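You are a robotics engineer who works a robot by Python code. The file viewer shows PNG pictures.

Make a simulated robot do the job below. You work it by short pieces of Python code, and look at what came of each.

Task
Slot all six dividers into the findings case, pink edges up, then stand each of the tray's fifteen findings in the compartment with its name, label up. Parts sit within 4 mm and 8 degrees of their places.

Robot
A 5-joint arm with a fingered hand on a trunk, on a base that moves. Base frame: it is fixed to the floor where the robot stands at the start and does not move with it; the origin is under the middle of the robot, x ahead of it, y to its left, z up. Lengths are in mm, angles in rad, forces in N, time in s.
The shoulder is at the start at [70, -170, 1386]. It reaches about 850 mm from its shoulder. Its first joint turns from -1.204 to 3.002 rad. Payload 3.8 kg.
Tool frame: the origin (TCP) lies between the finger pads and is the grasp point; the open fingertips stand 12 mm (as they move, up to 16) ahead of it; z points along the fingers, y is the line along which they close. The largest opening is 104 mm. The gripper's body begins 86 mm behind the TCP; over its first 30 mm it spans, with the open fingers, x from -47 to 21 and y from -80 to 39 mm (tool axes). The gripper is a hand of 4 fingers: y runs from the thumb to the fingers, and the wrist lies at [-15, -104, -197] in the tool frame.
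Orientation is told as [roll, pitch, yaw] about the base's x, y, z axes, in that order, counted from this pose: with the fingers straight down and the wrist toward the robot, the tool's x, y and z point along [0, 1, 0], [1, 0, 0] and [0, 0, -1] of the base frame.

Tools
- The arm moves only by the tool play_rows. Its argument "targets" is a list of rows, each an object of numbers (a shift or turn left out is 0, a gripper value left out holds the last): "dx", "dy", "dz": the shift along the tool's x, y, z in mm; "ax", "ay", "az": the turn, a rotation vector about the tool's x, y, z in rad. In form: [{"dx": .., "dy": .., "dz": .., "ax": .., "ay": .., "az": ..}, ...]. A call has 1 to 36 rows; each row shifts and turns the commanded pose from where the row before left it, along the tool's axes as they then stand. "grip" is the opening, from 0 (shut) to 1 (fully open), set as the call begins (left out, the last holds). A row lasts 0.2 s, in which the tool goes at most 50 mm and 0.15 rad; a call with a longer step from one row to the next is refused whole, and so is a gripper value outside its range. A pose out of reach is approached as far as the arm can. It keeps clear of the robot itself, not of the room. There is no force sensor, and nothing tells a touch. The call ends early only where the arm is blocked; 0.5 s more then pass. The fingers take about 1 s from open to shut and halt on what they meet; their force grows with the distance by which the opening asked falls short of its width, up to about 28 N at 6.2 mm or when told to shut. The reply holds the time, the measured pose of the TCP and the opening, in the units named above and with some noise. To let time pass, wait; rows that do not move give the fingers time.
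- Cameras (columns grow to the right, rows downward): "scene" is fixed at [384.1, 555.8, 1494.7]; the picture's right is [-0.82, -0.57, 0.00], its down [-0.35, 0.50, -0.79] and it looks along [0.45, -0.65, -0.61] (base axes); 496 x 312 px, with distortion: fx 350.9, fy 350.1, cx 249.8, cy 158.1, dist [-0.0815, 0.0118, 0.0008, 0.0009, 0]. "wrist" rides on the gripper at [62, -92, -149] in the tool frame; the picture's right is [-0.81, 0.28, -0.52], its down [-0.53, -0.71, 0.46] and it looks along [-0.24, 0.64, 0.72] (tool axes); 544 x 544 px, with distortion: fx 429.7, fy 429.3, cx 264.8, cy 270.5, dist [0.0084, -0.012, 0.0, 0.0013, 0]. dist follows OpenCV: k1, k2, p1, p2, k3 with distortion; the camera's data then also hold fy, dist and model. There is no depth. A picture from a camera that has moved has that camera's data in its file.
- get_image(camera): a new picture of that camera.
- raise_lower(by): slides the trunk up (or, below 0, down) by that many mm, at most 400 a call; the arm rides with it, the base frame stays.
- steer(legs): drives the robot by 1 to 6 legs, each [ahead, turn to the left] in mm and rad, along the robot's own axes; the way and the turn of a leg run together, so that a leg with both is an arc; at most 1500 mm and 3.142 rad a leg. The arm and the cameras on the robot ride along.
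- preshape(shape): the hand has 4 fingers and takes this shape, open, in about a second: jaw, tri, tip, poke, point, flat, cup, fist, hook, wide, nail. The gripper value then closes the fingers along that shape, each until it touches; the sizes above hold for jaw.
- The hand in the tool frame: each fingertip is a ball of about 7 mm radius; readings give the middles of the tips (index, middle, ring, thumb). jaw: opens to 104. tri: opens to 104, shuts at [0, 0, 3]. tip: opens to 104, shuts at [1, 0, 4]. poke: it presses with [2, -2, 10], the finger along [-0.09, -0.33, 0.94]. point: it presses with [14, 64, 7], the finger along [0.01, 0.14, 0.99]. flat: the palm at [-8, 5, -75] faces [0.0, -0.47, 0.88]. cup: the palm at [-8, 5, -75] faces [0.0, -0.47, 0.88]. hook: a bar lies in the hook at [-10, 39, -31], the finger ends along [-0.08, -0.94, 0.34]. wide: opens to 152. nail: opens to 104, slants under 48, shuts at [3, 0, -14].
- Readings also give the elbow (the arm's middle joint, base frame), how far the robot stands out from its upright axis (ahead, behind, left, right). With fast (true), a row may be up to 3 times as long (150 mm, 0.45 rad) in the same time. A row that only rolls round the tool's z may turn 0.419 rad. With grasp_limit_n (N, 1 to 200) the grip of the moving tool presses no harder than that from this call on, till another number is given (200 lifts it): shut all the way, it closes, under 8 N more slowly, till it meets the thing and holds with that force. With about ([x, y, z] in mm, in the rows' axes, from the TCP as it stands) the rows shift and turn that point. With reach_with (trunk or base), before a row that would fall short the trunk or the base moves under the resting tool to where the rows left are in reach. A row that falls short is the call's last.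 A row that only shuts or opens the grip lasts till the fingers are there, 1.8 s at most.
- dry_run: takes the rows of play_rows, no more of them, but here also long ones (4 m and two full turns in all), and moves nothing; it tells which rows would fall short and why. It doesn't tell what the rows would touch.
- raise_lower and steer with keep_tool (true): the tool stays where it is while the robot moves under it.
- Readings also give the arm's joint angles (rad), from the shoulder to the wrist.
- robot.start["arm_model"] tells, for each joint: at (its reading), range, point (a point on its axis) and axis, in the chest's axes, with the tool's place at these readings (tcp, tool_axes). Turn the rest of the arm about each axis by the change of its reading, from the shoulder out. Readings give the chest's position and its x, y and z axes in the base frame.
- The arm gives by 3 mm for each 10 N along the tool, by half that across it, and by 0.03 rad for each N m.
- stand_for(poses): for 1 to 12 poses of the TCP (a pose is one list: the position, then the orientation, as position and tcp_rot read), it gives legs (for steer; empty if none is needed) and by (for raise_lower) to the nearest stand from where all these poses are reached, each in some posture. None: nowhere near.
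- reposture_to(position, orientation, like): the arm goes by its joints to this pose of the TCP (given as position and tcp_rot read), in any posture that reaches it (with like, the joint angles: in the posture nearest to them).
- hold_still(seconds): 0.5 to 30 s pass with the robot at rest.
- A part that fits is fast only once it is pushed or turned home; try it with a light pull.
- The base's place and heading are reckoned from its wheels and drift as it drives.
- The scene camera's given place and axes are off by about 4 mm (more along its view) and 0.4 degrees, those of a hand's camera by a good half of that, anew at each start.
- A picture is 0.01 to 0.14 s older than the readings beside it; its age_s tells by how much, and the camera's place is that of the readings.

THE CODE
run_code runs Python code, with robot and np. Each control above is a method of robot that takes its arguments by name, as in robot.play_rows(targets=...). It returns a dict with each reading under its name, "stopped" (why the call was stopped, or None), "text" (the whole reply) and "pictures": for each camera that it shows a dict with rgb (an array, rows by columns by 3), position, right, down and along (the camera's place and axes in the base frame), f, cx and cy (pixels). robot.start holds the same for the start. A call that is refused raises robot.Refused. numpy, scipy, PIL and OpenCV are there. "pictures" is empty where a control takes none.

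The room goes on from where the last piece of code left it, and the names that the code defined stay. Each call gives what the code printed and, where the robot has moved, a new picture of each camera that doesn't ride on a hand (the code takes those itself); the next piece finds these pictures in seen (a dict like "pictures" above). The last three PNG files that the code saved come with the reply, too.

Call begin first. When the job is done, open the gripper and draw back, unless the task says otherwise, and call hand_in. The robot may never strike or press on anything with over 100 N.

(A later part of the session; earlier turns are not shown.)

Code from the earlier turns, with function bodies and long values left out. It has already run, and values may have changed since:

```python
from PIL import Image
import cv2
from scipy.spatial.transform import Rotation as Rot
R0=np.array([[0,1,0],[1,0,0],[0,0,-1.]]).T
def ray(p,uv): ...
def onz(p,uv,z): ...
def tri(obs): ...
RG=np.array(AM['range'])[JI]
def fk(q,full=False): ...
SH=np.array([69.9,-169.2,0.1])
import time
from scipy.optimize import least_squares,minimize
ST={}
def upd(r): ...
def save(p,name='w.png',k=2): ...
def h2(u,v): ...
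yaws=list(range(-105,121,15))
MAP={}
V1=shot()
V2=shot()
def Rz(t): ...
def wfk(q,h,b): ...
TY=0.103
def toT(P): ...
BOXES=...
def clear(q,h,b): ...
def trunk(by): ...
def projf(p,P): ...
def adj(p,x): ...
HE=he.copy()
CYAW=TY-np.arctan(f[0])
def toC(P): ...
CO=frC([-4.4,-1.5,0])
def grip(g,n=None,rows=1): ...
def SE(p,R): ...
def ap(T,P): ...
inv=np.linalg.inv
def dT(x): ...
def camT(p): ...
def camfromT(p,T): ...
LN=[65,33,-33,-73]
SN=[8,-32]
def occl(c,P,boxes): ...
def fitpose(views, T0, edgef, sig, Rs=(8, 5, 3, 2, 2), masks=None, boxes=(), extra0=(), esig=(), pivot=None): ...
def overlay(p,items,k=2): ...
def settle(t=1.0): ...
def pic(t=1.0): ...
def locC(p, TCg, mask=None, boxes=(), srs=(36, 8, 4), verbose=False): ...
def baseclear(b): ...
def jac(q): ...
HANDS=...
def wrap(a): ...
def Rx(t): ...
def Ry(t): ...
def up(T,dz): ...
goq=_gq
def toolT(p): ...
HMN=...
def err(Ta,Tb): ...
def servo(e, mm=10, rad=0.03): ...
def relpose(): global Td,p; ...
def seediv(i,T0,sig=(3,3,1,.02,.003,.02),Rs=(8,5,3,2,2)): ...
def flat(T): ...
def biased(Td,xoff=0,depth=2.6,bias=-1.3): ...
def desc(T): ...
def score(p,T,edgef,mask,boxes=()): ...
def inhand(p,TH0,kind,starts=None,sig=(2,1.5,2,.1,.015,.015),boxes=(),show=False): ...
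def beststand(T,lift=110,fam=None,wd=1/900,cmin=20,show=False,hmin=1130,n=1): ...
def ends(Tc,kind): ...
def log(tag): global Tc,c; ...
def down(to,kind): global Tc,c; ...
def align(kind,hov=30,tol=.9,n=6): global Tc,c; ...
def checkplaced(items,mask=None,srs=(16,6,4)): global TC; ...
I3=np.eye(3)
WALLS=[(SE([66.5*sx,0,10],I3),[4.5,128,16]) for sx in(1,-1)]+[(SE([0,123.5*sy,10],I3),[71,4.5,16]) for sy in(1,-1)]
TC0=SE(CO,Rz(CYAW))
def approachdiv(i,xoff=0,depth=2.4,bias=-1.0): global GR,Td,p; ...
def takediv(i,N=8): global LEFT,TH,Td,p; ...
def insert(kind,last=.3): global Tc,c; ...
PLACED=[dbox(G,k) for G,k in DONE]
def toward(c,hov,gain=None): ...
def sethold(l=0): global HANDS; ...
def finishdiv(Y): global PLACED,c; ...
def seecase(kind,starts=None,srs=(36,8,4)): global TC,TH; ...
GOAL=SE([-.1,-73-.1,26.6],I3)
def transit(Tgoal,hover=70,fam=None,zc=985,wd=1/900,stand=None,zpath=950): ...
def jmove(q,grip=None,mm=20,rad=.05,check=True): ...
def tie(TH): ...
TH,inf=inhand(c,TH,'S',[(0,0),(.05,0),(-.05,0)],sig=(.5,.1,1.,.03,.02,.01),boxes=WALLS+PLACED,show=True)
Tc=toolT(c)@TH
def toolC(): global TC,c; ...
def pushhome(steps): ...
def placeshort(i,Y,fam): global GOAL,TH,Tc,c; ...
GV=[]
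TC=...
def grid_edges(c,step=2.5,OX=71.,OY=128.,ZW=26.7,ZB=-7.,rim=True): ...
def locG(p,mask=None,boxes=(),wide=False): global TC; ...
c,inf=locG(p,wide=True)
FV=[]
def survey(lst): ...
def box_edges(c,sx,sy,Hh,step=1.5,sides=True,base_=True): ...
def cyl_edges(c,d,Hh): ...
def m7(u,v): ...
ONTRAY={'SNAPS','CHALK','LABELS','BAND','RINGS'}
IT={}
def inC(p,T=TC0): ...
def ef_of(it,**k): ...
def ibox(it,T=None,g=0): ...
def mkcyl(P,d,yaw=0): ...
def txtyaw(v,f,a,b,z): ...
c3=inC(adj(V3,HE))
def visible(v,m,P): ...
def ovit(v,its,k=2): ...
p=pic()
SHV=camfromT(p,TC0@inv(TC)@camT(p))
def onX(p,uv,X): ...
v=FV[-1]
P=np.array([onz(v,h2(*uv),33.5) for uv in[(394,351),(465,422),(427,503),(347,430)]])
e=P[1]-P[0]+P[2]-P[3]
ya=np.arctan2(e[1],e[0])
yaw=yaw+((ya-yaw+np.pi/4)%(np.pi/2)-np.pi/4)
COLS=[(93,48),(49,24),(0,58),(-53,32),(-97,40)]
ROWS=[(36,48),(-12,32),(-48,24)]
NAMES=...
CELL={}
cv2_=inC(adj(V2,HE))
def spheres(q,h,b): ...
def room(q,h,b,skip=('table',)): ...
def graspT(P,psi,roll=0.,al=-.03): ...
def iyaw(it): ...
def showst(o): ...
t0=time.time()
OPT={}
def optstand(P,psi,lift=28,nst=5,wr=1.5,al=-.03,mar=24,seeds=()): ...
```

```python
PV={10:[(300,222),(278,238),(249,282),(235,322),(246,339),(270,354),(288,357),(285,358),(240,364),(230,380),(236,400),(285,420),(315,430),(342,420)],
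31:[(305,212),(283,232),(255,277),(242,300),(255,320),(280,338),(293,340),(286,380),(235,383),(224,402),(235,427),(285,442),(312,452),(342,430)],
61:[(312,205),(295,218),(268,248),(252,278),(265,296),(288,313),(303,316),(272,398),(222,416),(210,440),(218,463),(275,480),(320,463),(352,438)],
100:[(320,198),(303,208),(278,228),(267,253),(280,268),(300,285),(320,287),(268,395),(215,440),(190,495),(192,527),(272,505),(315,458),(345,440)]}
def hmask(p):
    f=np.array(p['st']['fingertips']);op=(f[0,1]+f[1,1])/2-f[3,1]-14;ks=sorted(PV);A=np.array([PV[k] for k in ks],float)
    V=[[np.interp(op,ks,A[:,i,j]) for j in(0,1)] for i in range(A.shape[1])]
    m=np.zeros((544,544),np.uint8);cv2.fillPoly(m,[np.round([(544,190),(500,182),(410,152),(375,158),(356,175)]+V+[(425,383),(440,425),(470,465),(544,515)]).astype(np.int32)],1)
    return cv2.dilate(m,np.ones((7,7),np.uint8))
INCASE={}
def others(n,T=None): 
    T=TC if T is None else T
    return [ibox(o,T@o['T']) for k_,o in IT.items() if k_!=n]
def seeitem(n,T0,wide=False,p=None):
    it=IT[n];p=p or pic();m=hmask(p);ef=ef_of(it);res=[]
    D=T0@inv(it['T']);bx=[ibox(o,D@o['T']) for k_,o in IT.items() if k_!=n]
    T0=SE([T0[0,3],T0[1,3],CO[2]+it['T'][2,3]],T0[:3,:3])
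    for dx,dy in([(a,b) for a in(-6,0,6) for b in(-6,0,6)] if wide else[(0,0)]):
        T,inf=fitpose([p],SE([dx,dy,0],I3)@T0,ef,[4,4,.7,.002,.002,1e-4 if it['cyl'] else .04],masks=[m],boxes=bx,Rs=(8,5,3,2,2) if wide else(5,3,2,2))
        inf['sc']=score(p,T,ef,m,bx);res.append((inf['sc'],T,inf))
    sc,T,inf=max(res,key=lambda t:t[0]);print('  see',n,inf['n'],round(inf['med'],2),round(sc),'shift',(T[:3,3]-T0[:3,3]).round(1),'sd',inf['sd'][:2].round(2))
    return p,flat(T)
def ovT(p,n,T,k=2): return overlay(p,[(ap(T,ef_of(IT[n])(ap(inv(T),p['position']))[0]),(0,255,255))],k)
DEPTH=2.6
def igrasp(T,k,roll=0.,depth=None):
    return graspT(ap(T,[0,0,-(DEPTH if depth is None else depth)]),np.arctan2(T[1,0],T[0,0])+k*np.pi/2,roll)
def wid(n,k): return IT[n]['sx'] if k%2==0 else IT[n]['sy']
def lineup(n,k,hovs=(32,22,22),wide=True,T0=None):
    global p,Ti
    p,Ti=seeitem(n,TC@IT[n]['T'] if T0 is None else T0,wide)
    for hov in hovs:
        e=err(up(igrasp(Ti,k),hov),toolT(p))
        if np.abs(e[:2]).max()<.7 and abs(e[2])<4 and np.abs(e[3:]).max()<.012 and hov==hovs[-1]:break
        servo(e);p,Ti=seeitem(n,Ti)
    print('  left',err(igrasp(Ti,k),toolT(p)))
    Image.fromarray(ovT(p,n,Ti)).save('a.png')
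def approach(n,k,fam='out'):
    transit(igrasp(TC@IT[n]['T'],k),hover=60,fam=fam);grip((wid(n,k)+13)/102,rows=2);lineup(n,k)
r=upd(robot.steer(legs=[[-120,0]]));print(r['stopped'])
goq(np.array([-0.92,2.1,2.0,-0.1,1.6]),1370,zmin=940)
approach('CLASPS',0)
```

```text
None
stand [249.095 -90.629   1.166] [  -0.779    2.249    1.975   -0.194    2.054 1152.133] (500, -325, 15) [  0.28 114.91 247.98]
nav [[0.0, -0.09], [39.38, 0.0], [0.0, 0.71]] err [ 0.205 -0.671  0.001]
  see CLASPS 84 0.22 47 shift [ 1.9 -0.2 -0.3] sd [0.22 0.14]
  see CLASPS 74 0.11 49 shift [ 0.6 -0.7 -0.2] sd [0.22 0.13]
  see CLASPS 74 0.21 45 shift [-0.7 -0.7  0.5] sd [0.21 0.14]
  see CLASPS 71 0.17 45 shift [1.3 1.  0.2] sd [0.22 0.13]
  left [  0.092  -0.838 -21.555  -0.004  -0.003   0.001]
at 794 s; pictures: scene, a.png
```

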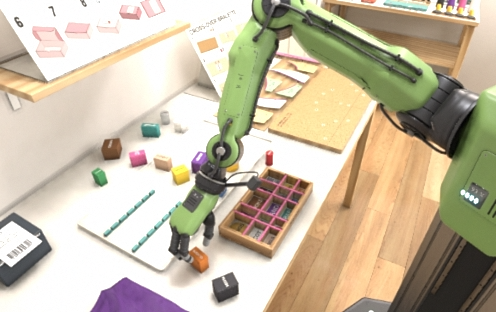

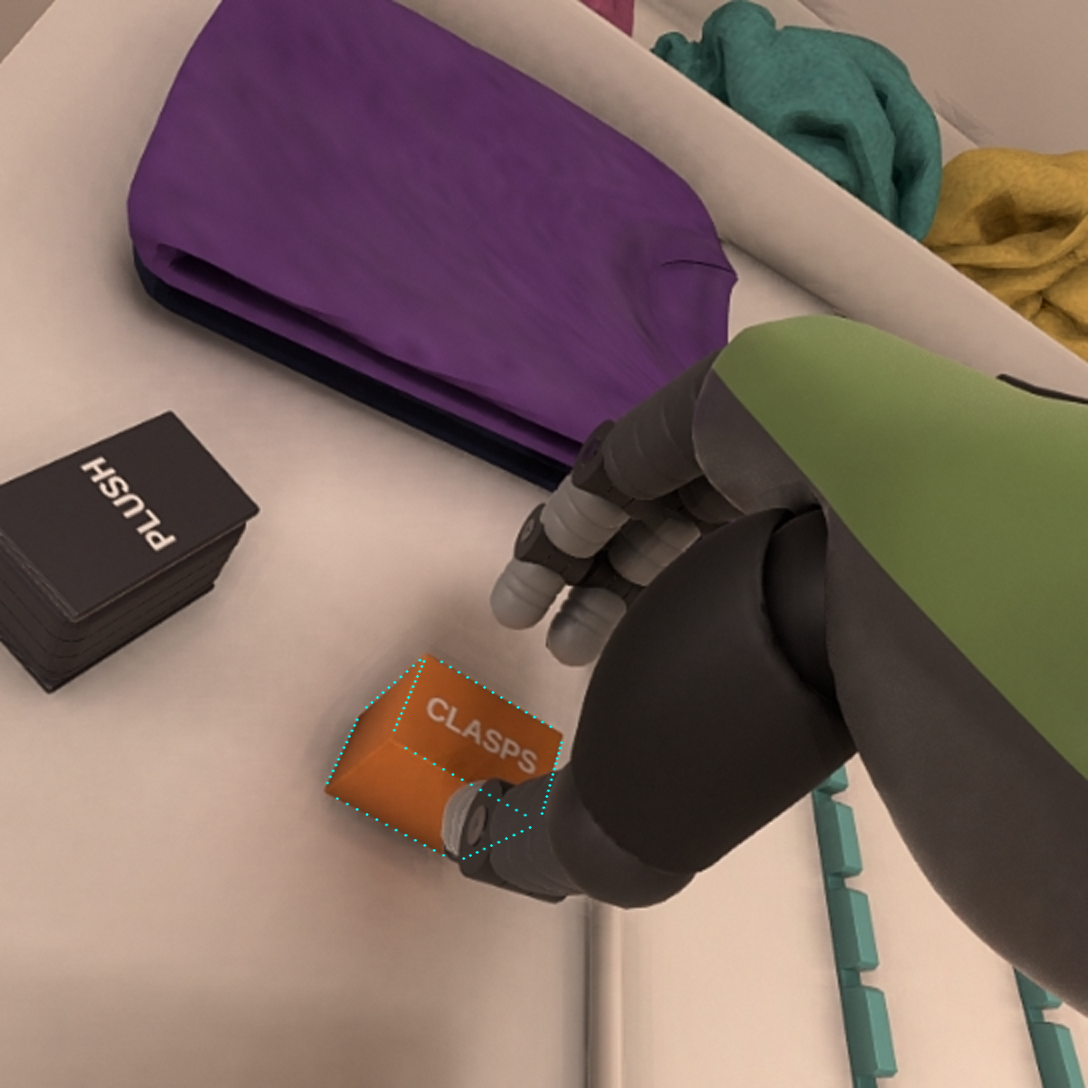

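```python
def iteminhand(p,n,TH0,boxes=(),sig=(1.,1.,1.,.03,.03,.03),starts=((0,0),)):
    it=IT[n];ef=ef_of(it);m=hmask(p);Tt=toolT(p);res=[];sig=list(sig)
    if it['cyl']:sig[5]=1e-4
    for a,b in starts:
        T,inf=fitpose([p],Tt@TH0@SE([0,0,-6],I3)@dT([0,0,0,a,b,0])@SE([0,0,6],I3),ef,sig,masks=[m],boxes=boxes,Rs=(5,3,2,2));inf['sc']=score(p,T,ef,m,boxes);res.append((inf['sc'],inv(Tt)@T,inf))
    sc,T,inf=max(res,key=lambda t:t[0]);return T,inf
ST5=((0,0),(.06,0),(-.06,0),(0,.06),(0,-.06))
def take(n,k,N=7,lift=55):
    global p,Ti,TH
    trunk(err(igrasp(Ti,k),toolT(p))[2]);p=pic(.5);TH0=inv(toolT(p))@Ti
    p,T2=seeitem(n,Ti,p=p);e=err(T2,Ti)
    if np.abs(e[:3]).max()<2.5:TH0=inv(toolT(p))@T2
    print('  tips',ap(inv(TH0),ST['fingertips'])[[0,1,3]].round(1).tolist())
    grip(0,n=N);settle(.5);trunk(5);trunk(lift-5);p=pic(.5)
    f=np.array(ST['fingertips']);TH0[1,3]=((f[0,1]+f[1,1])/2+f[3,1])/2
    TH,inf=iteminhand(p,n,TH0,starts=ST5)
    print('  held',ST['opening'],inf['n'],round(inf['med'],2),round(inf['sc']),'tilt',desc(toolT(p)@TH)[3:5],'tips',ap(inv(TH),f)[[0,1,3]].round(1).tolist())
    Image.fromarray(ovT(p,n,toolT(p)@TH)).save('a.png')
take('CLASPS',0)
```

```text
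see CLASPS 55 0.4 25 shift [-1.6  1.4  0.1] sd [0.31 0.15]
  tips [[27.1, 9.0, -4.9], [25.7, -7.6, -6.3], [-24.7, 1.6, -6.3]]
  held 20.6 50 0.07 33 tilt [0.003 0.008] tips [[17.2, 9.4, -6.1], [16.7, -6.8, -6.8], [-18.0, 0.7, -6.9]]
at 800 s; pictures: scene, a.png
```

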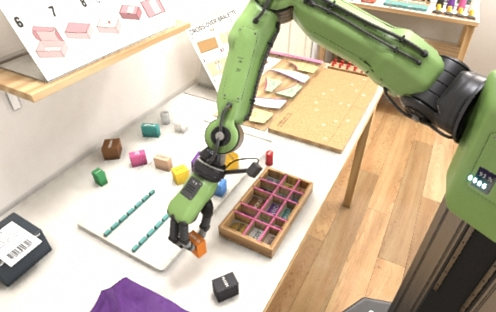

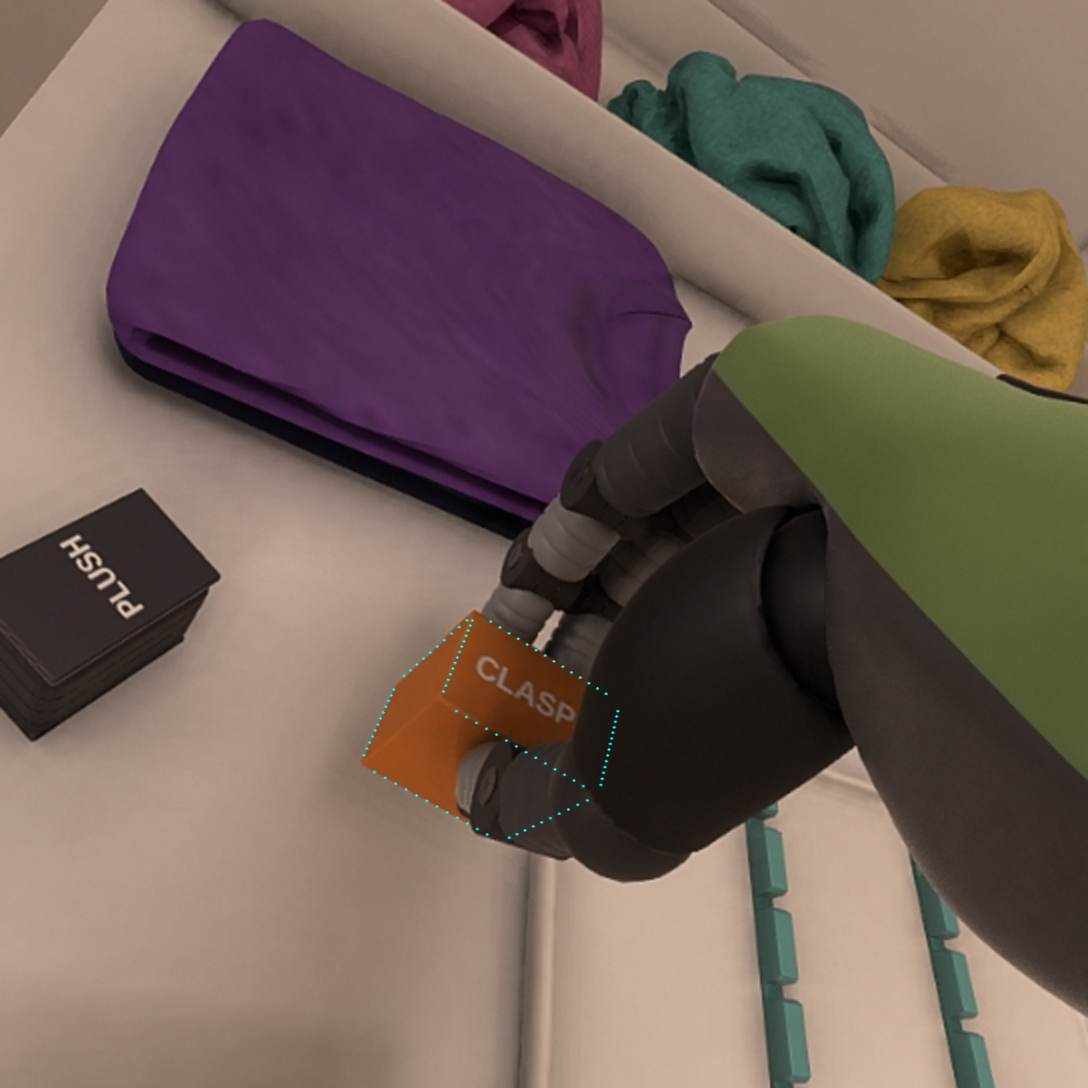

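```python
ZI=41.0
def case_edges(c):
    E=[grid_edges(c,OX=71.,OY=127.8)]
    for n in INCASE:
        it=IT[n];T=it['T']
        P,Tn,N,ty=ef_of(it)(ap(inv(T),c));k_=P[:,2]>-.01
        E.append([ap(T,P[k_]),Tn[k_]@T[:3,:3].T,N[k_]@T[:3,:3].T,ty[k_]])
    return [np.concatenate([e[i] for e in E]) for i in range(4)]
def locG(p,boxes=(),wide=False):
    global TC
    mask=hmask(p);boxes=list(boxes)+[ibox(IT[n],g=-.6) for n in INCASE]
    T0=SE([TC[0,3],TC[1,3],CO[2]],Rz(np.arctan2(TC[1,0],TC[0,0])));bx=[(T0@B,h) for B,h in boxes];res=[]
    for dx,dy in([(a,b) for a in(-6,0,6) for b in(-6,0,6)] if wide else[(0,0)]):
        T,inf=fitpose([p],T0@SE([dx,dy,0],I3),case_edges,[5,5,.6,.001,.001,.012],masks=[mask],boxes=bx,Rs=(8,5,3,2,2) if wide else(5,3,2,2))
        inf['sc']=score(p,T,case_edges,mask,bx);res.append((inf['sc'],T,inf))
    sc,T,inf=max(res,key=lambda t:t[0]);inf['shift']=(T[:3,3]-T0[:3,3]).round(1);TC=T
    return camfromT(p,inv(T)@camT(p)),inf
def foot(n,T):
    it=IT[n];P=np.array([[a*it['sx']/2,b*it['sy']/2,-it['H']] for a in(1,-1) for b in(1,-1)])
    if it['cyl']:P[:,:2]=0
    return np.abs((ap(T,P)-ap(GOAL,P))[:,:2]).max(0)
def seeplace(n,wide=False,refit=True):
    global TH,c,Tc
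    p=pic();c,inf=locG(p,[ibox(IT[n],inv(TC)@toolT(p)@TH,g=3)],wide);s_=''
    if refit:
        TH,i2=iteminhand(c,n,TH,[ibox(IT[m]) for m in INCASE],sig=(.6,.6,.6,.02,.02,.02));s_='item %d %.2f %d'%(i2['n'],i2['med'],i2['sc'])
    Tc=toolT(c)@TH
    print('  case',inf['n'],round(inf['med'],2),round(inf['sc']),inf['shift'],s_,'err',err(Tc,GOAL),'foot',foot(n,Tc).round(1))
def ovplace(n,name='a.png'):
    P=case_edges(c['position'])[0];P=P[~occl(c['position'],P,[ibox(IT[m],g=-.6) for m in INCASE]+[ibox(IT[n],Tc)])]
    Image.fromarray(overlay(c,[(P,(255,255,0)),(ap(Tc,ef_of(IT[n])(ap(inv(Tc),c['position']))[0]),(0,255,255))])).save(name)
def bring(n,k,fam='auto',hov=46):
    global GOAL
    GOAL=SE([*CELL[n],ZI],I3)
    transit(TC@GOAL@inv(TH),hover=62,fam=(None if k==3 else 'out') if fam=='auto' else fam,zc=1000,zpath=965)
    seeplace(n,wide=True)
    for i in range(5):
        toward(c,hov);seeplace(n);e=err(Tc,GOAL)
        if foot(n,Tc).max()<.8 and np.abs(e[:2]).max()<.8:break
    ovplace(n)
bring('CLASPS',0)
```

```text
stand [212.274 165.114   0.111] [  -0.879    2.155    2.289   -0.714    2.157 1199.651] (425, -300, 0) [  0.23  73.59 291.72]
nav [[0.0, -0.02], [298.83, 0.0], [0.0, -1.04], [-160.0, 0.0]] err [ 0.826 -0.814  0.01 ]
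  case 449 0.24 318 [1.4 3.1 2.3] item 50 0.15 31 err [-4.629 -5.178 60.961  0.012  0.005  0.005] foot [4.9 4.8]
  case 441 0.25 307 [-0.3 -0.1  1.2] item 46 0.18 27 err [ 0.165 -0.675 46.082  0.01  -0.01   0.008] foot [0.7 0.4]
at 816 s; pictures: scene, a.png
```

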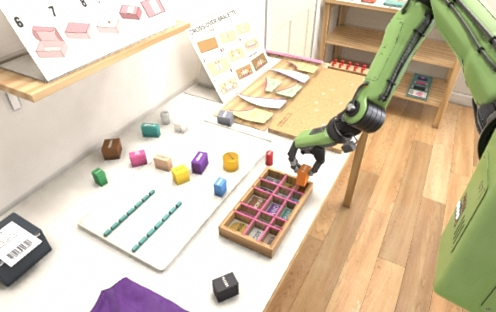

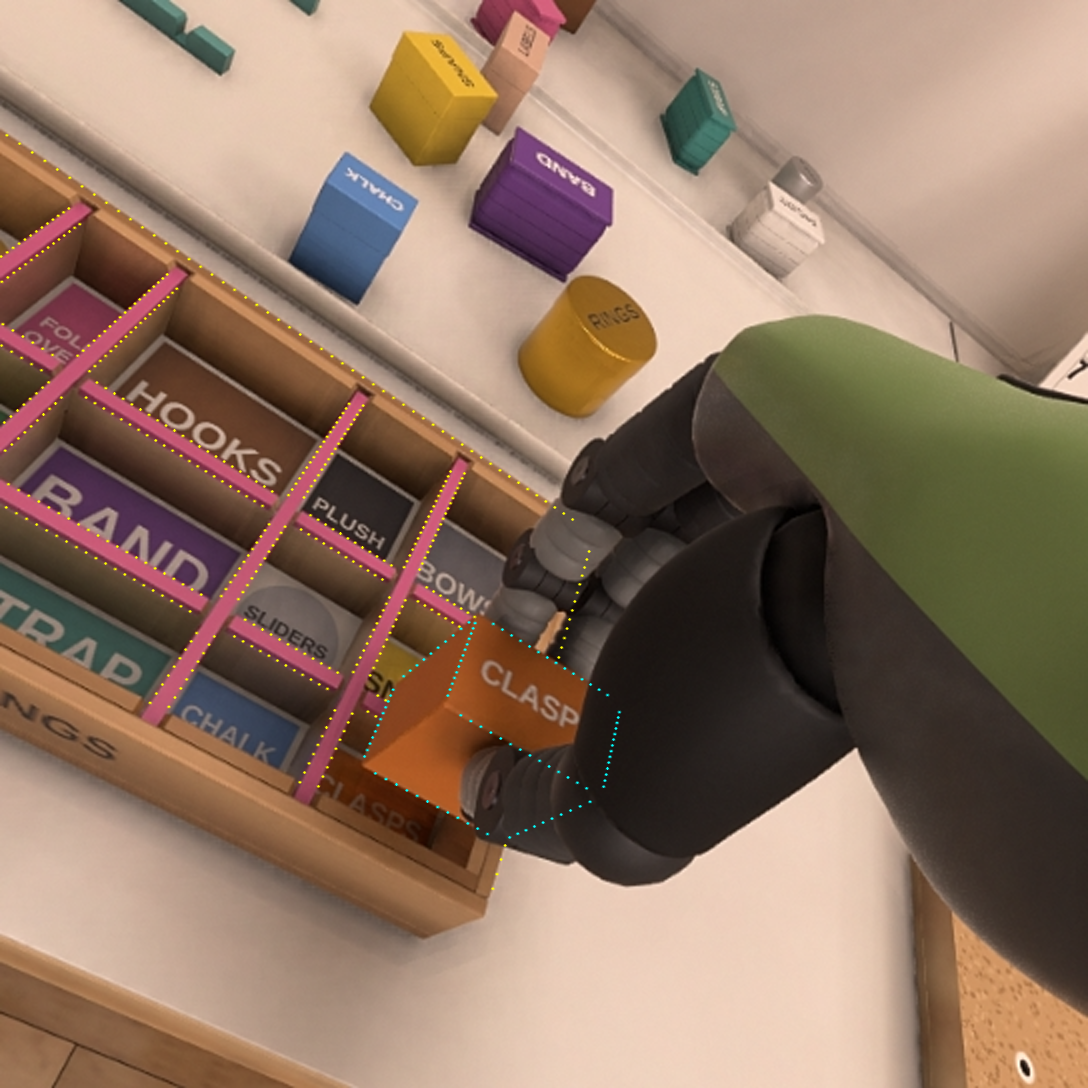

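```python
p=pic(0);cF,ci=locC(p,TC,hmask(p),PLACED+WALLS+[ibox(IT['CLASPS'],Tc,g=4)],(10,5,4));print(ci['n'],ci['med'],cF['position']-c['position'])
cal=[(cF,hmask(p),[ibox(IT['CLASPS'],Tc,g=3)]),(GV[0],HMN,[])]
for v in(FV[0],FV[1],FV[2],FV[3],GV[1]):
    a,b=locC(v,np.eye(4),HMN,PLACED+WALLS,(10,5,4))
    if a is not None and b['n']>=15: cal.append((a,HMN,[]));print(b['n'],b['med'])
GP=np.array([8,-32,65,33,-33,-73,26.7,2,2.9,71,127.8,26.7])
def grid_edges(c,*gp,step=2.5,**kw):
    g=np.array(gp) if len(gp) else GP;ZT,w,pk,OX,OY,ZW=g[6:];E=[]
    def seg(p0,p1,n,ty,m):
        p0=np.array(p0,float);p1=np.array(p1,float);l=np.linalg.norm(p1-p0)
        for t in(np.arange(m)+.5)/m:E.append((p0+(p1-p0)*t,(p1-p0)/l,np.array(n,float),ty))
    ys=[-118,-78,-68,-38,-28,28,38,60,70,118];xs=[-61,-37,-27,3,13,61]
    for X,X0 in zip(g[:2],SN):
        s_=1 if c[0]>X0 else -1;k_=pk if abs(c[0]-X0)>4 else 0
        for a,b in zip(ys[::2],ys[1::2]):
            m=int((b-a)/step);seg((X-w*s_,a,ZT),(X-w*s_,b,ZT),(-s_,0,0),1,m);seg((X+w*s_,a,ZT-k_),(X+w*s_,b,ZT-k_),(s_,0,0),1,m)
    for Y,Y0 in zip(g[2:6],LN):
        s_=1 if c[1]>Y0 else -1;k_=pk if abs(c[1]-Y0)>4 else 0
        for a,b in zip(xs[::2],xs[1::2]):
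            m=int((b-a)/step);seg((a,Y-w*s_,ZT),(b,Y-w*s_,ZT),(0,-s_,0),1,m);seg((a,Y+w*s_,ZT-k_),(b,Y+w*s_,ZT-k_),(0,s_,0),1,m)
    for s_ in(1,-1):
        if c[0]*s_<70: seg((s_*OX,-120,ZW),(s_*OX,120,ZW),(s_,0,0),0,60)
        if c[1]*s_<127: seg((-64,s_*OY,ZW),(64,s_*OY,ZW),(0,s_,0),0,32)
    return [np.array(v) for v in zip(*E)]
T,inf=fitpose([a for a,m,b in cal],np.eye(4),grid_edges,[1e-3]*3+[1e-6,1e-6,1e-3],masks=[m for a,m,b in cal],boxes=[ibox(IT['CLASPS'],Tc,g=3)],extra0=GP,esig=[1]*12,Rs=(3,2,2));print(inf)
```

```text
22 0.03 [-1.265 -0.511  0.962]
28 0.049
55 0.048
28 0.05
{'n': 2091, 'med': 0.03770493934932563, 'inl': 0.9803921568627451, 'dx': array([-0.   ,  0.   ,  0.   , -0.   , -0.   ,  0.   , -0.263, -0.317,  0.288,  0.007, -0.354, -0.411, -0.556,  0.123, -1.275,  0.032,  0.139,
        0.595]), 'sd': array([0.001, 0.001, 0.001, 0.   , 0.   , 0.   , 0.024, 0.023, 0.041, 0.03 , 0.02 , 0.021, 0.061, 0.014, 0.098, 0.045, 0.074, 0.09 ]), 'extra': array([  7.737, -32.317,  65.288,  33.007, -33.354, -73.411,  26.144,   2.123,   1.625,  71.032, 127.939,  27.295])}
at 816 s; pictures: none, as the robot has not moved
```

```python
GP=inf['extra'].copy();GP[9:]=[71.03,127.94,27.3]
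COLC=lambda j:((([119.]+list(GP[2:6]-2))[j]+(list(GP[2:6]+2)+[-119.])[j])/2)
ROWC=lambda i:((([62.]+list(GP[:2]-2))[i]+(list(GP[:2]+2)+[-62.])[i])/2)
for i in range(3):
    for j in range(5):CELL[NAMES[i][j]]=(ROWC(i),COLC(j))
ZI=40.6;GOAL=SE([*CELL['CLASPS'],ZI],I3)
def settle_in(n,stop=0.3):
    for i in range(4):
        seeplace(n);e=err(Tc,GOAL)
        if foot(n,Tc).max()<.8 and np.abs(e[:2]).max()<.9:break
        toward(c,e[2])
    trunk(30-err(Tc,GOAL)[2]);seeplace(n)
    for i in range(3):
        if foot(n,Tc).max()<1.:break
        toward(c,30);seeplace(n)
    if foot(n,Tc).max()>1.4: print('not aligned');return False
    for z in(22,10,stop):
        if z<stop:continue
        TH0=TH.copy();trunk(z-err(Tc,GOAL)[2]);seeplace(n,refit=False)
        if err(Tc,GOAL)[2]>z+1.8: print('resists');ovplace(n);return False
    ovplace(n);return True
print(settle_in('CLASPS'))
```

```text
case 442 0.03 374 [1.  0.4 0.3] item 46 0.14 26 err [-0.682 -0.902 47.215  0.013 -0.012  0.011] foot [0.4 0.5]
  case 441 0.04 368 [-0.4 -1.   0.3] item 49 0.32 22 err [-0.519  0.62  47.359 -0.027 -0.007 -0.011] foot [0.5 0.6]
  case 435 0.04 340 [0.1 1.7 0.9] item 48 0.23 23 err [ 0.041  0.265 29.467 -0.029 -0.024 -0.002] foot [1.1 0.9]
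  case 445 0.04 366 [-0.4 -0.4  0.7] item 48 0.26 28 err [-0.556  0.262 29.919 -0.004  0.002 -0.004] foot [0.7 0.1]
  case 442 0.04 349 [0.2 0.6 1.1]  err [-0.678 -0.199 22.326 -0.006  0.004 -0.005] foot [0.9 0.5]
  case 446 0.05 329 [-0.3 -0.1 -0.1]  err [-0.407  0.324  9.769 -0.004  0.001 -0.004] foot [0.5 0.2]
  case 436 0.2 294 [0.2 0.3 0.3]  err [-0.195  1.98   1.663 -0.007  0.008 -0.004] foot [0.6 1.8]
True
at 829 s; pictures: scene, a.png
```

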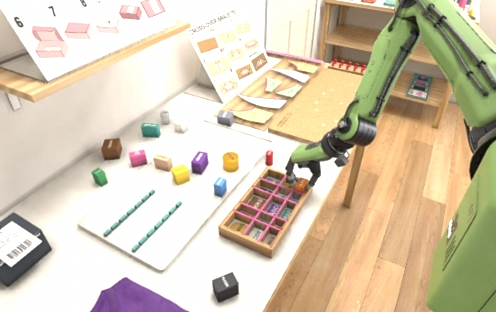

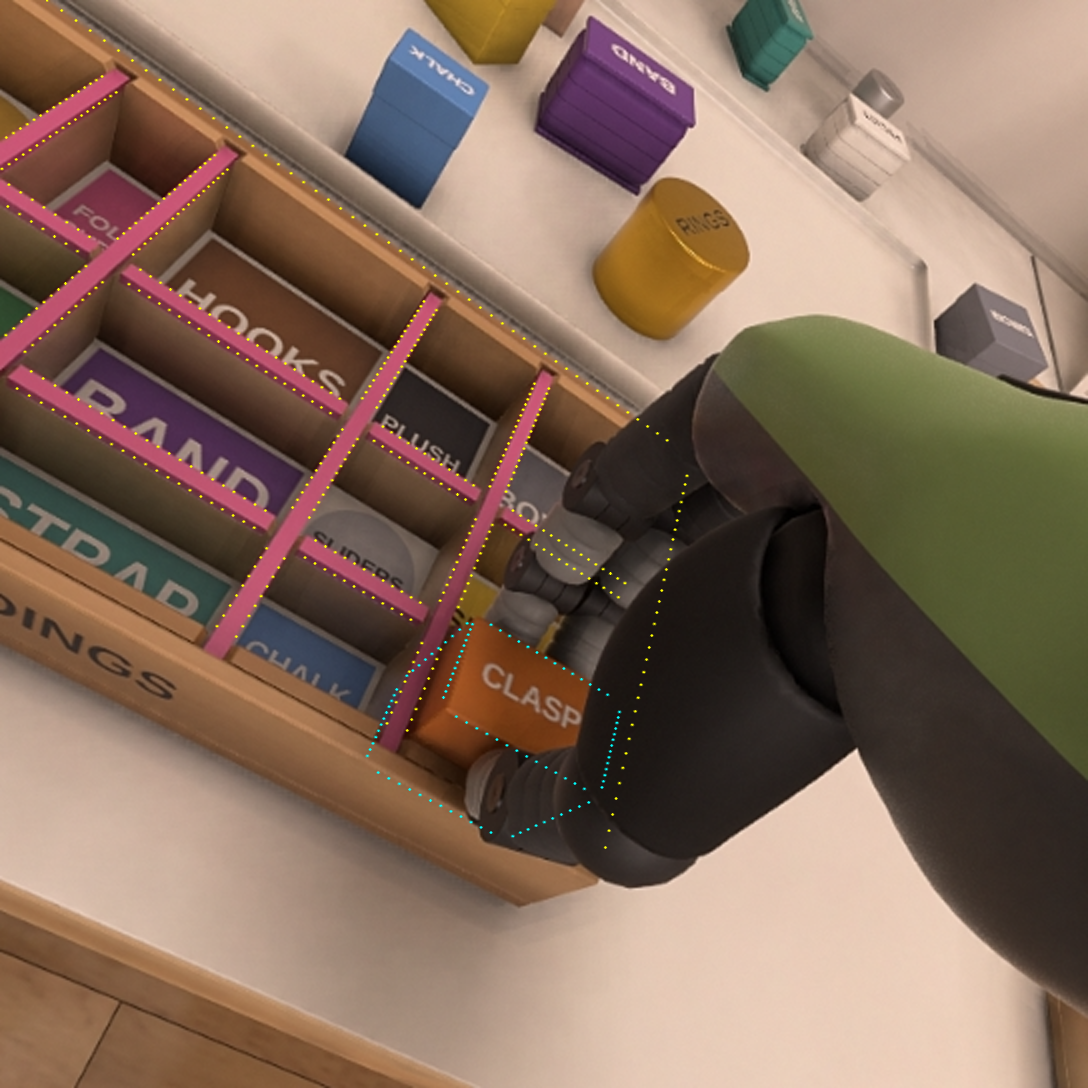

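```python
def release(n,k,extra=8,lift=60):
    global c
    grip((wid(n,k)+extra)/102,rows=3);settle(.5);trunk(6);trunk(lift-6);p=pic()
    it=IT[n];it['T']=GOAL.copy();c,inf=locG(p,[ibox(it,g=2.5)])
    bx=WALLS+PLACED+[ibox(IT[m]) for m in INCASE]
    T,i2=fitpose([c],GOAL,ef_of(it),[1.5,1.5,1.,.01,.01,1e-4 if it['cyl'] else .04],masks=[hmask(p)],boxes=bx,Rs=(5,3,2,2))
    it['T']=T;INCASE[n]=1;print('  placed',n,'case',inf['n'],round(inf['med'],2),'item',i2['n'],round(i2['med'],2),err(T,GOAL))
    P=ap(T,ef_of(it)(ap(inv(T),c['position']))[0]);Image.fromarray(overlay(c,[(P[~occl(c['position'],P,bx)],(0,255,255))])).save('b.png')
trunk(1.5);release('CLASPS',0)
DEPTH=1.3
```

```text
placed CLASPS case 465 0.23 item 50 0.2 [-0.011  1.522  0.257  0.001 -0.     0.033]
at 835 s; pictures: scene, b.png
```

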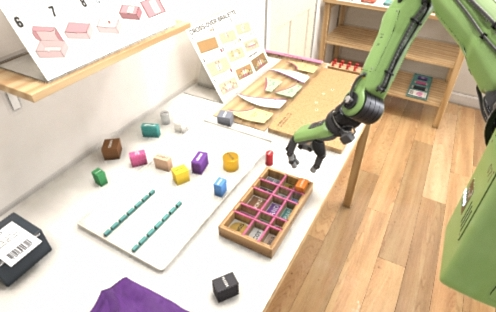

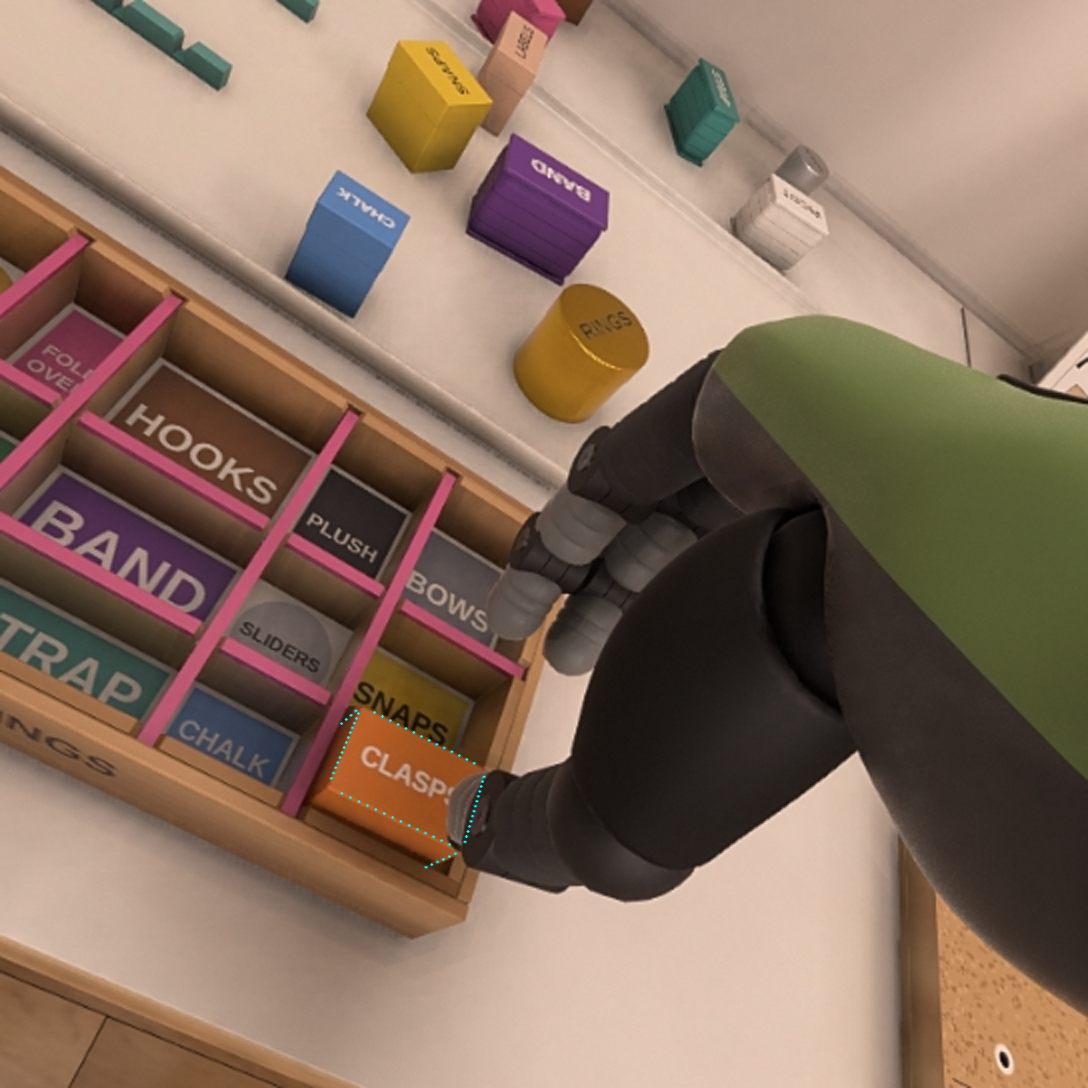

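```python
def gridcheck(p=None,upd_=True):
    global GP
    p=p or pic(0);m=hmask(p);ib=[ibox(IT[n],g=1) for n in INCASE]
    a,b=locC(p,TC,m,PLACED+WALLS+ib,(10,5,4))
    if a is None or b['n']<12: print('few patches');return
    T,inf=fitpose([a],np.eye(4),grid_edges,[1e-3]*3+[1e-6,1e-6,1e-3],masks=[m],boxes=ib,extra0=GP,esig=[.6]*6+[.1,.02,.02,.1,.1,.1],Rs=(3,2,2))
    print('floor',b['n'],b['med'],'vs edge loc',a['position']-ap(inv(TC),p['position']),'grid',inf['n'],round(inf['med'],2),inf['extra']-GP)
    if upd_:GP[:6]=inf['extra'][:6]
gridcheck()
```

```text
floor 39 0.032 vs edge loc [ 0.56  -0.559 -0.092] grid 472 0.04 [-0.101  0.055 -0.018  0.084 -0.034  0.538 -0.005 -0.006 -0.001 -0.008  0.003 -0.007]
at 835 s; pictures: none, as the robot has not moved
```

```python
approach('BOWS',0)
```

```text
stand [506.695 -37.701   0.22 ] [  -0.779    2.249    1.975   -0.194    2.054 1152.715] (500, -325, 15) [  0.28 114.91 121.42]
nav [[-80.0, 0.0], [0.0, -0.59], [422.99, 0.0], [0.0, 0.69]] err [ 2.905 -2.499 -0.003]
  see BOWS 73 0.37 28 shift [-5.8  3.8  0.5] sd [0.19 0.16]
  see BOWS 67 0.61 24 shift [1.8 0.3 0.7] sd [0.22 0.14]
  see BOWS 60 0.46 23 shift [-2.1 -0.4  0.4] sd [0.24 0.14]
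  see BOWS 61 0.61 17 shift [ 2.4  0.8 -0.3] sd [0.27 0.15]
  left [  0.103   0.446 -23.636  -0.004   0.001  -0.047]
at 858 s; pictures: scene, a.png
```

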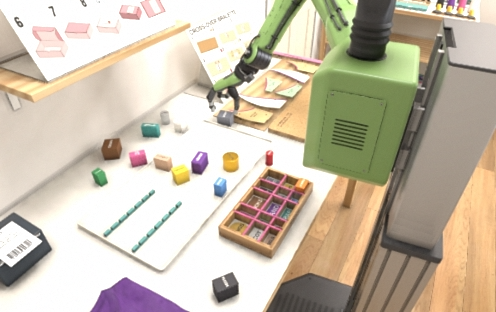

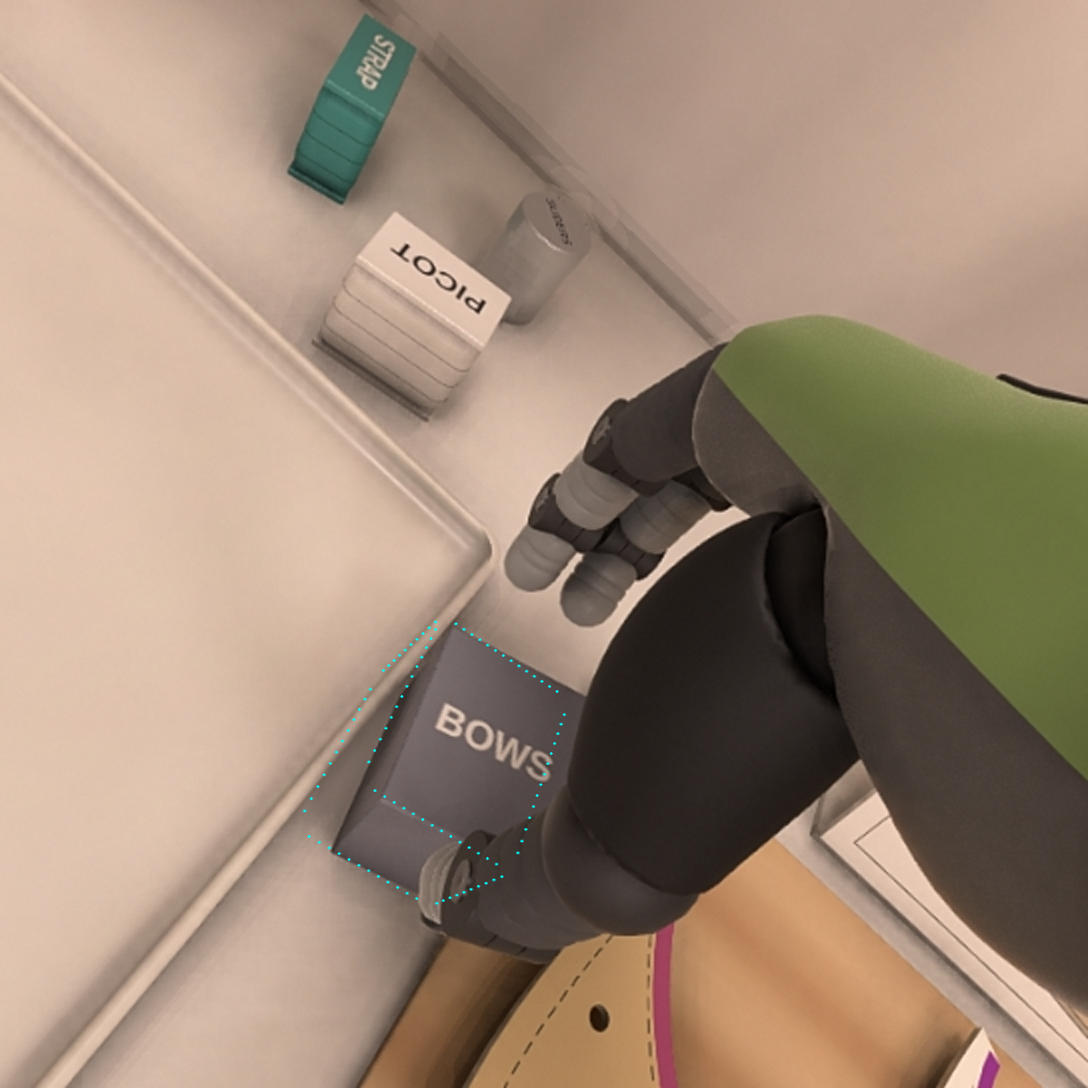

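```python
def chroma(a):
    a=a.astype(np.float32)+4;s_=a.sum(-1,keepdims=True);return (a/s_)[...,[0,2]]
def coarse(p,n,T0,rng_=12,yr=.12,bx=(),top=4):
    it=IT[n];m=hmask(p);ef=ef_of(it);im=cv2.GaussianBlur(p['rgb'].astype(np.float32),(0,0),.8)
    G=ap(T0,[[a*it['sx']*.3,b*it['sy']*.3,0] for a in np.linspace(-1,1,7) for b in np.linspace(-1,1,7)]);uv=projf(p,G).round().astype(int).clip(0,543);uv=uv[m[uv[:,1],uv[:,0]]==0]
    col=np.median(chroma(im[uv[:,1],uv[:,0]]),0)
    sim=np.exp(-((chroma(im)-col)**2).sum(-1)/(2*.03**2)).astype(np.float32);mf=m.astype(np.float32)
    def smp(I,Q): 
        Q=Q.astype(np.float32);return cv2.remap(I,Q[...,0],Q[...,1],cv2.INTER_LINEAR,borderMode=cv2.BORDER_CONSTANT,borderValue=0)
    D=np.array([[a,b,0] for a in np.arange(-rng_,rng_+.1,.75) for b in np.arange(-rng_,rng_+.1,.75)]);out=[]
    for yw in([0] if it['cyl'] else np.arange(-yr,yr+.001,.03)):
        T=T0@SE([0,0,0],Rz(yw));P,Tn,N,ty=ef(ap(inv(T),p['position']));Pw=ap(T,P);k_=~occl(p['position'],Pw,bx);Pw=Pw[k_];Tn=Tn[k_];N=N[k_]
        u0=projf(p,Pw);t=projf(p,Pw+Tn@T[:3,:3].T*.5)-u0;t/=np.linalg.norm(t,axis=1)[:,None];nn=np.c_[-t[:,1],t[:,0]];nn*=np.sign(((projf(p,Pw+N@T[:3,:3].T*.3)-u0)*nn).sum(1))[:,None]
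        U=projf(p,(Pw[None]+D[:,None]).reshape(-1,3)).reshape(len(D),-1,2)
        ok=(smp(mf,U)<.01)&(U>3).all(-1)&(U<540).all(-1)
        g=np.minimum(np.linalg.norm(smp(im,U+1.5*nn)-smp(im,U-1.5*nn),axis=-1)/25,1)
        si=smp(sim,U-2.5*nn);so=smp(sim,U+2.5*nn)
        sc=(ok*(g*(.3+.7*si)+.7*(si-so)+.3*si)).sum(1)/(ok.sum(1)+15)
        for i in np.argsort(-sc)[:6]:out.append((sc[i],SE(D[i],I3)@T))
    out.sort(key=lambda t:-t[0]);return out[0]
def seeitem(n,T0,wide=False,p=None):
    it=IT[n];p=p or pic();m=hmask(p);ef=ef_of(it)
    D=T0@inv(it['T']);bx=[ibox(o,D@o['T']) for k_,o in IT.items() if k_!=n and k_ not in INCASE]
    T0=SE([T0[0,3],T0[1,3],CO[2]+it['T'][2,3]],T0[:3,:3])
    cs,T1=coarse(p,n,T0,12 if wide else 3.75,.12 if wide else .03,bx)
    T,inf=fitpose([p],T1,ef,[1.5,1.5,.7,.002,.002,1e-4 if it['cyl'] else .025],masks=[m],boxes=bx,Rs=(3,2,2))
    print('  see',n,round(cs,2),inf['n'],round(inf['med'],2),round(score(p,T,ef,m,bx)),'shift',(T[:3,3]-T0[:3,3]).round(1),'yaw',round(float(err(T,T0)[5]),3))
    return p,flat(T)
trunk(25);lineup('BOWS',0,T0=Ti)
```

```text
see BOWS 0.94 62 0.43 26 shift [ 0.5 -5.   0.6] yaw 0.054
  see BOWS 0.93 59 0.36 26 shift [-0.5 -0.7  0.5] yaw -0.006
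  see BOWS 0.92 55 0.35 25 shift [0.8 1.8 0.6] yaw 0.002
  left [  0.291   0.559 -22.46    0.004   0.003   0.003]
at 865 s; pictures: scene, a.png
```

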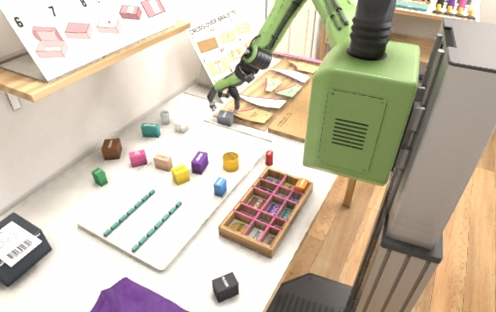

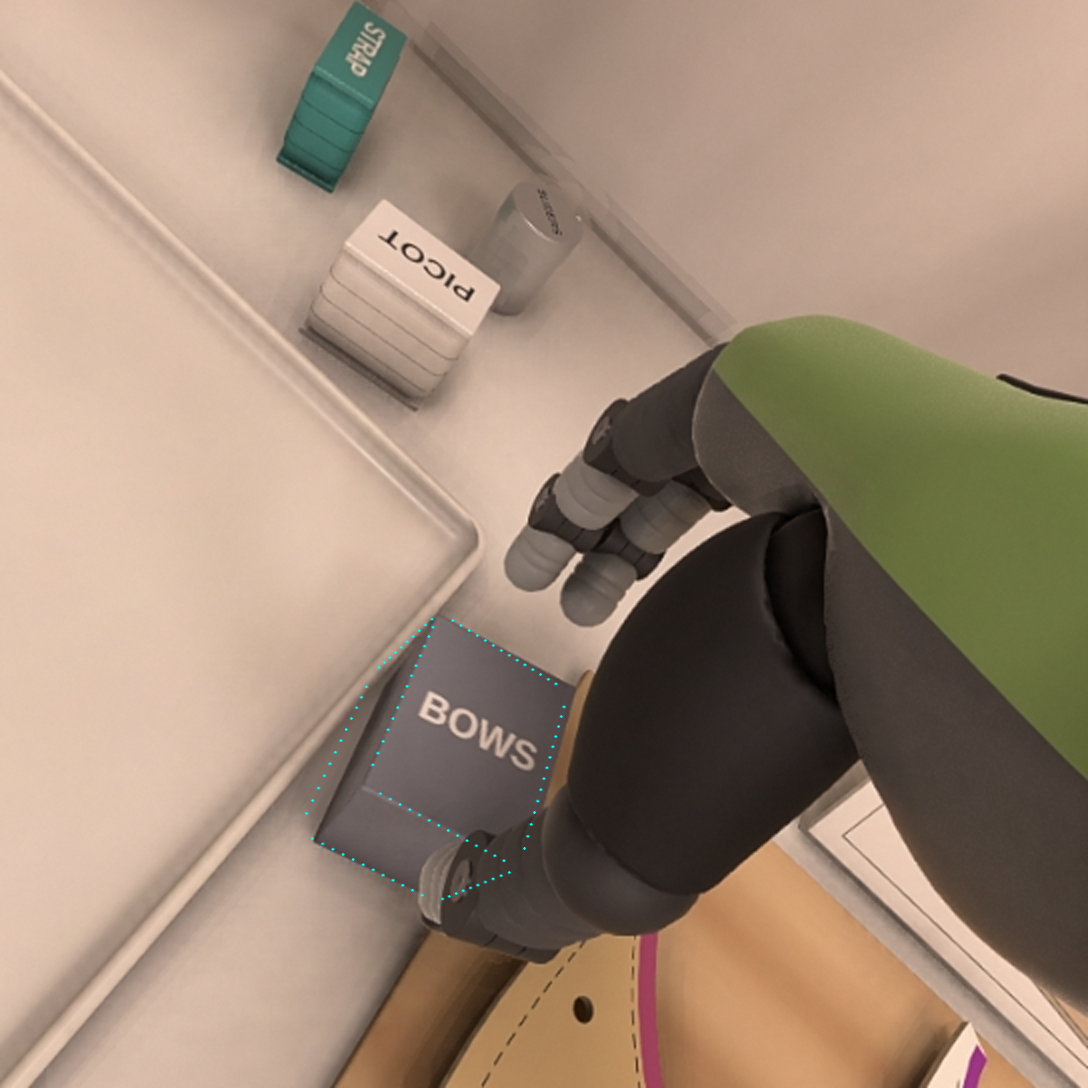

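```python
pA=p;trunk(50);pB=pic()
servo(np.array([-40,60,0,0,0,0.]),mm=20);pC=pic()
it=IT['BOWS']
for st_ in[(0,0),(-.1,0),(.1,0)]:
    T,inf=fitpose([pA,pB,pC],Ti@dT([0,0,2,*st_,0]),lambda c,sx,sy,Hh:box_edges(c,sx,sy,Hh),[3,3,3,.1,.1,.05],masks=[hmask(a) for a in(pA,pB,pC)],extra0=[47.5,39.5,40.5],esig=[.5,.5,.5],Rs=(8,5,3,2,2))
    print(inf['n'],inf['med'],inf['inl'],desc(inv(TC)@T),inf['extra'])
    if st_==(0,0) or inf['inl']>best_:best_=inf['inl'];Tb=T
Image.fromarray(np.hstack([ovT(a,'BOWS',Tb,3)[max(0,int(projf(a,Tb[:3,3])[0,1]*3)-330):,max(0,int(projf(a,Tb[:3,3])[0,0]*3)-300):][:600,:520] for a in(pA,pC)])).save('a.png');save(pC,'b.png')
```

```text
163 0.4451219735793366 0.5276073619631901 [ 319.729 -301.961   38.835   -0.108   -0.015    0.244] [47.791 39.276 40.843]
163 0.44507017926607567 0.5337423312883436 [ 319.652 -301.933   38.955   -0.108   -0.015    0.244] [47.752 39.247 40.833]
156 0.30596160097170255 0.5897435897435898 [ 319.335 -301.729   40.43    -0.057    0.01     0.25 ] [47.025 39.976 40.238]
at 871 s; pictures: scene, a.png, b.png
```

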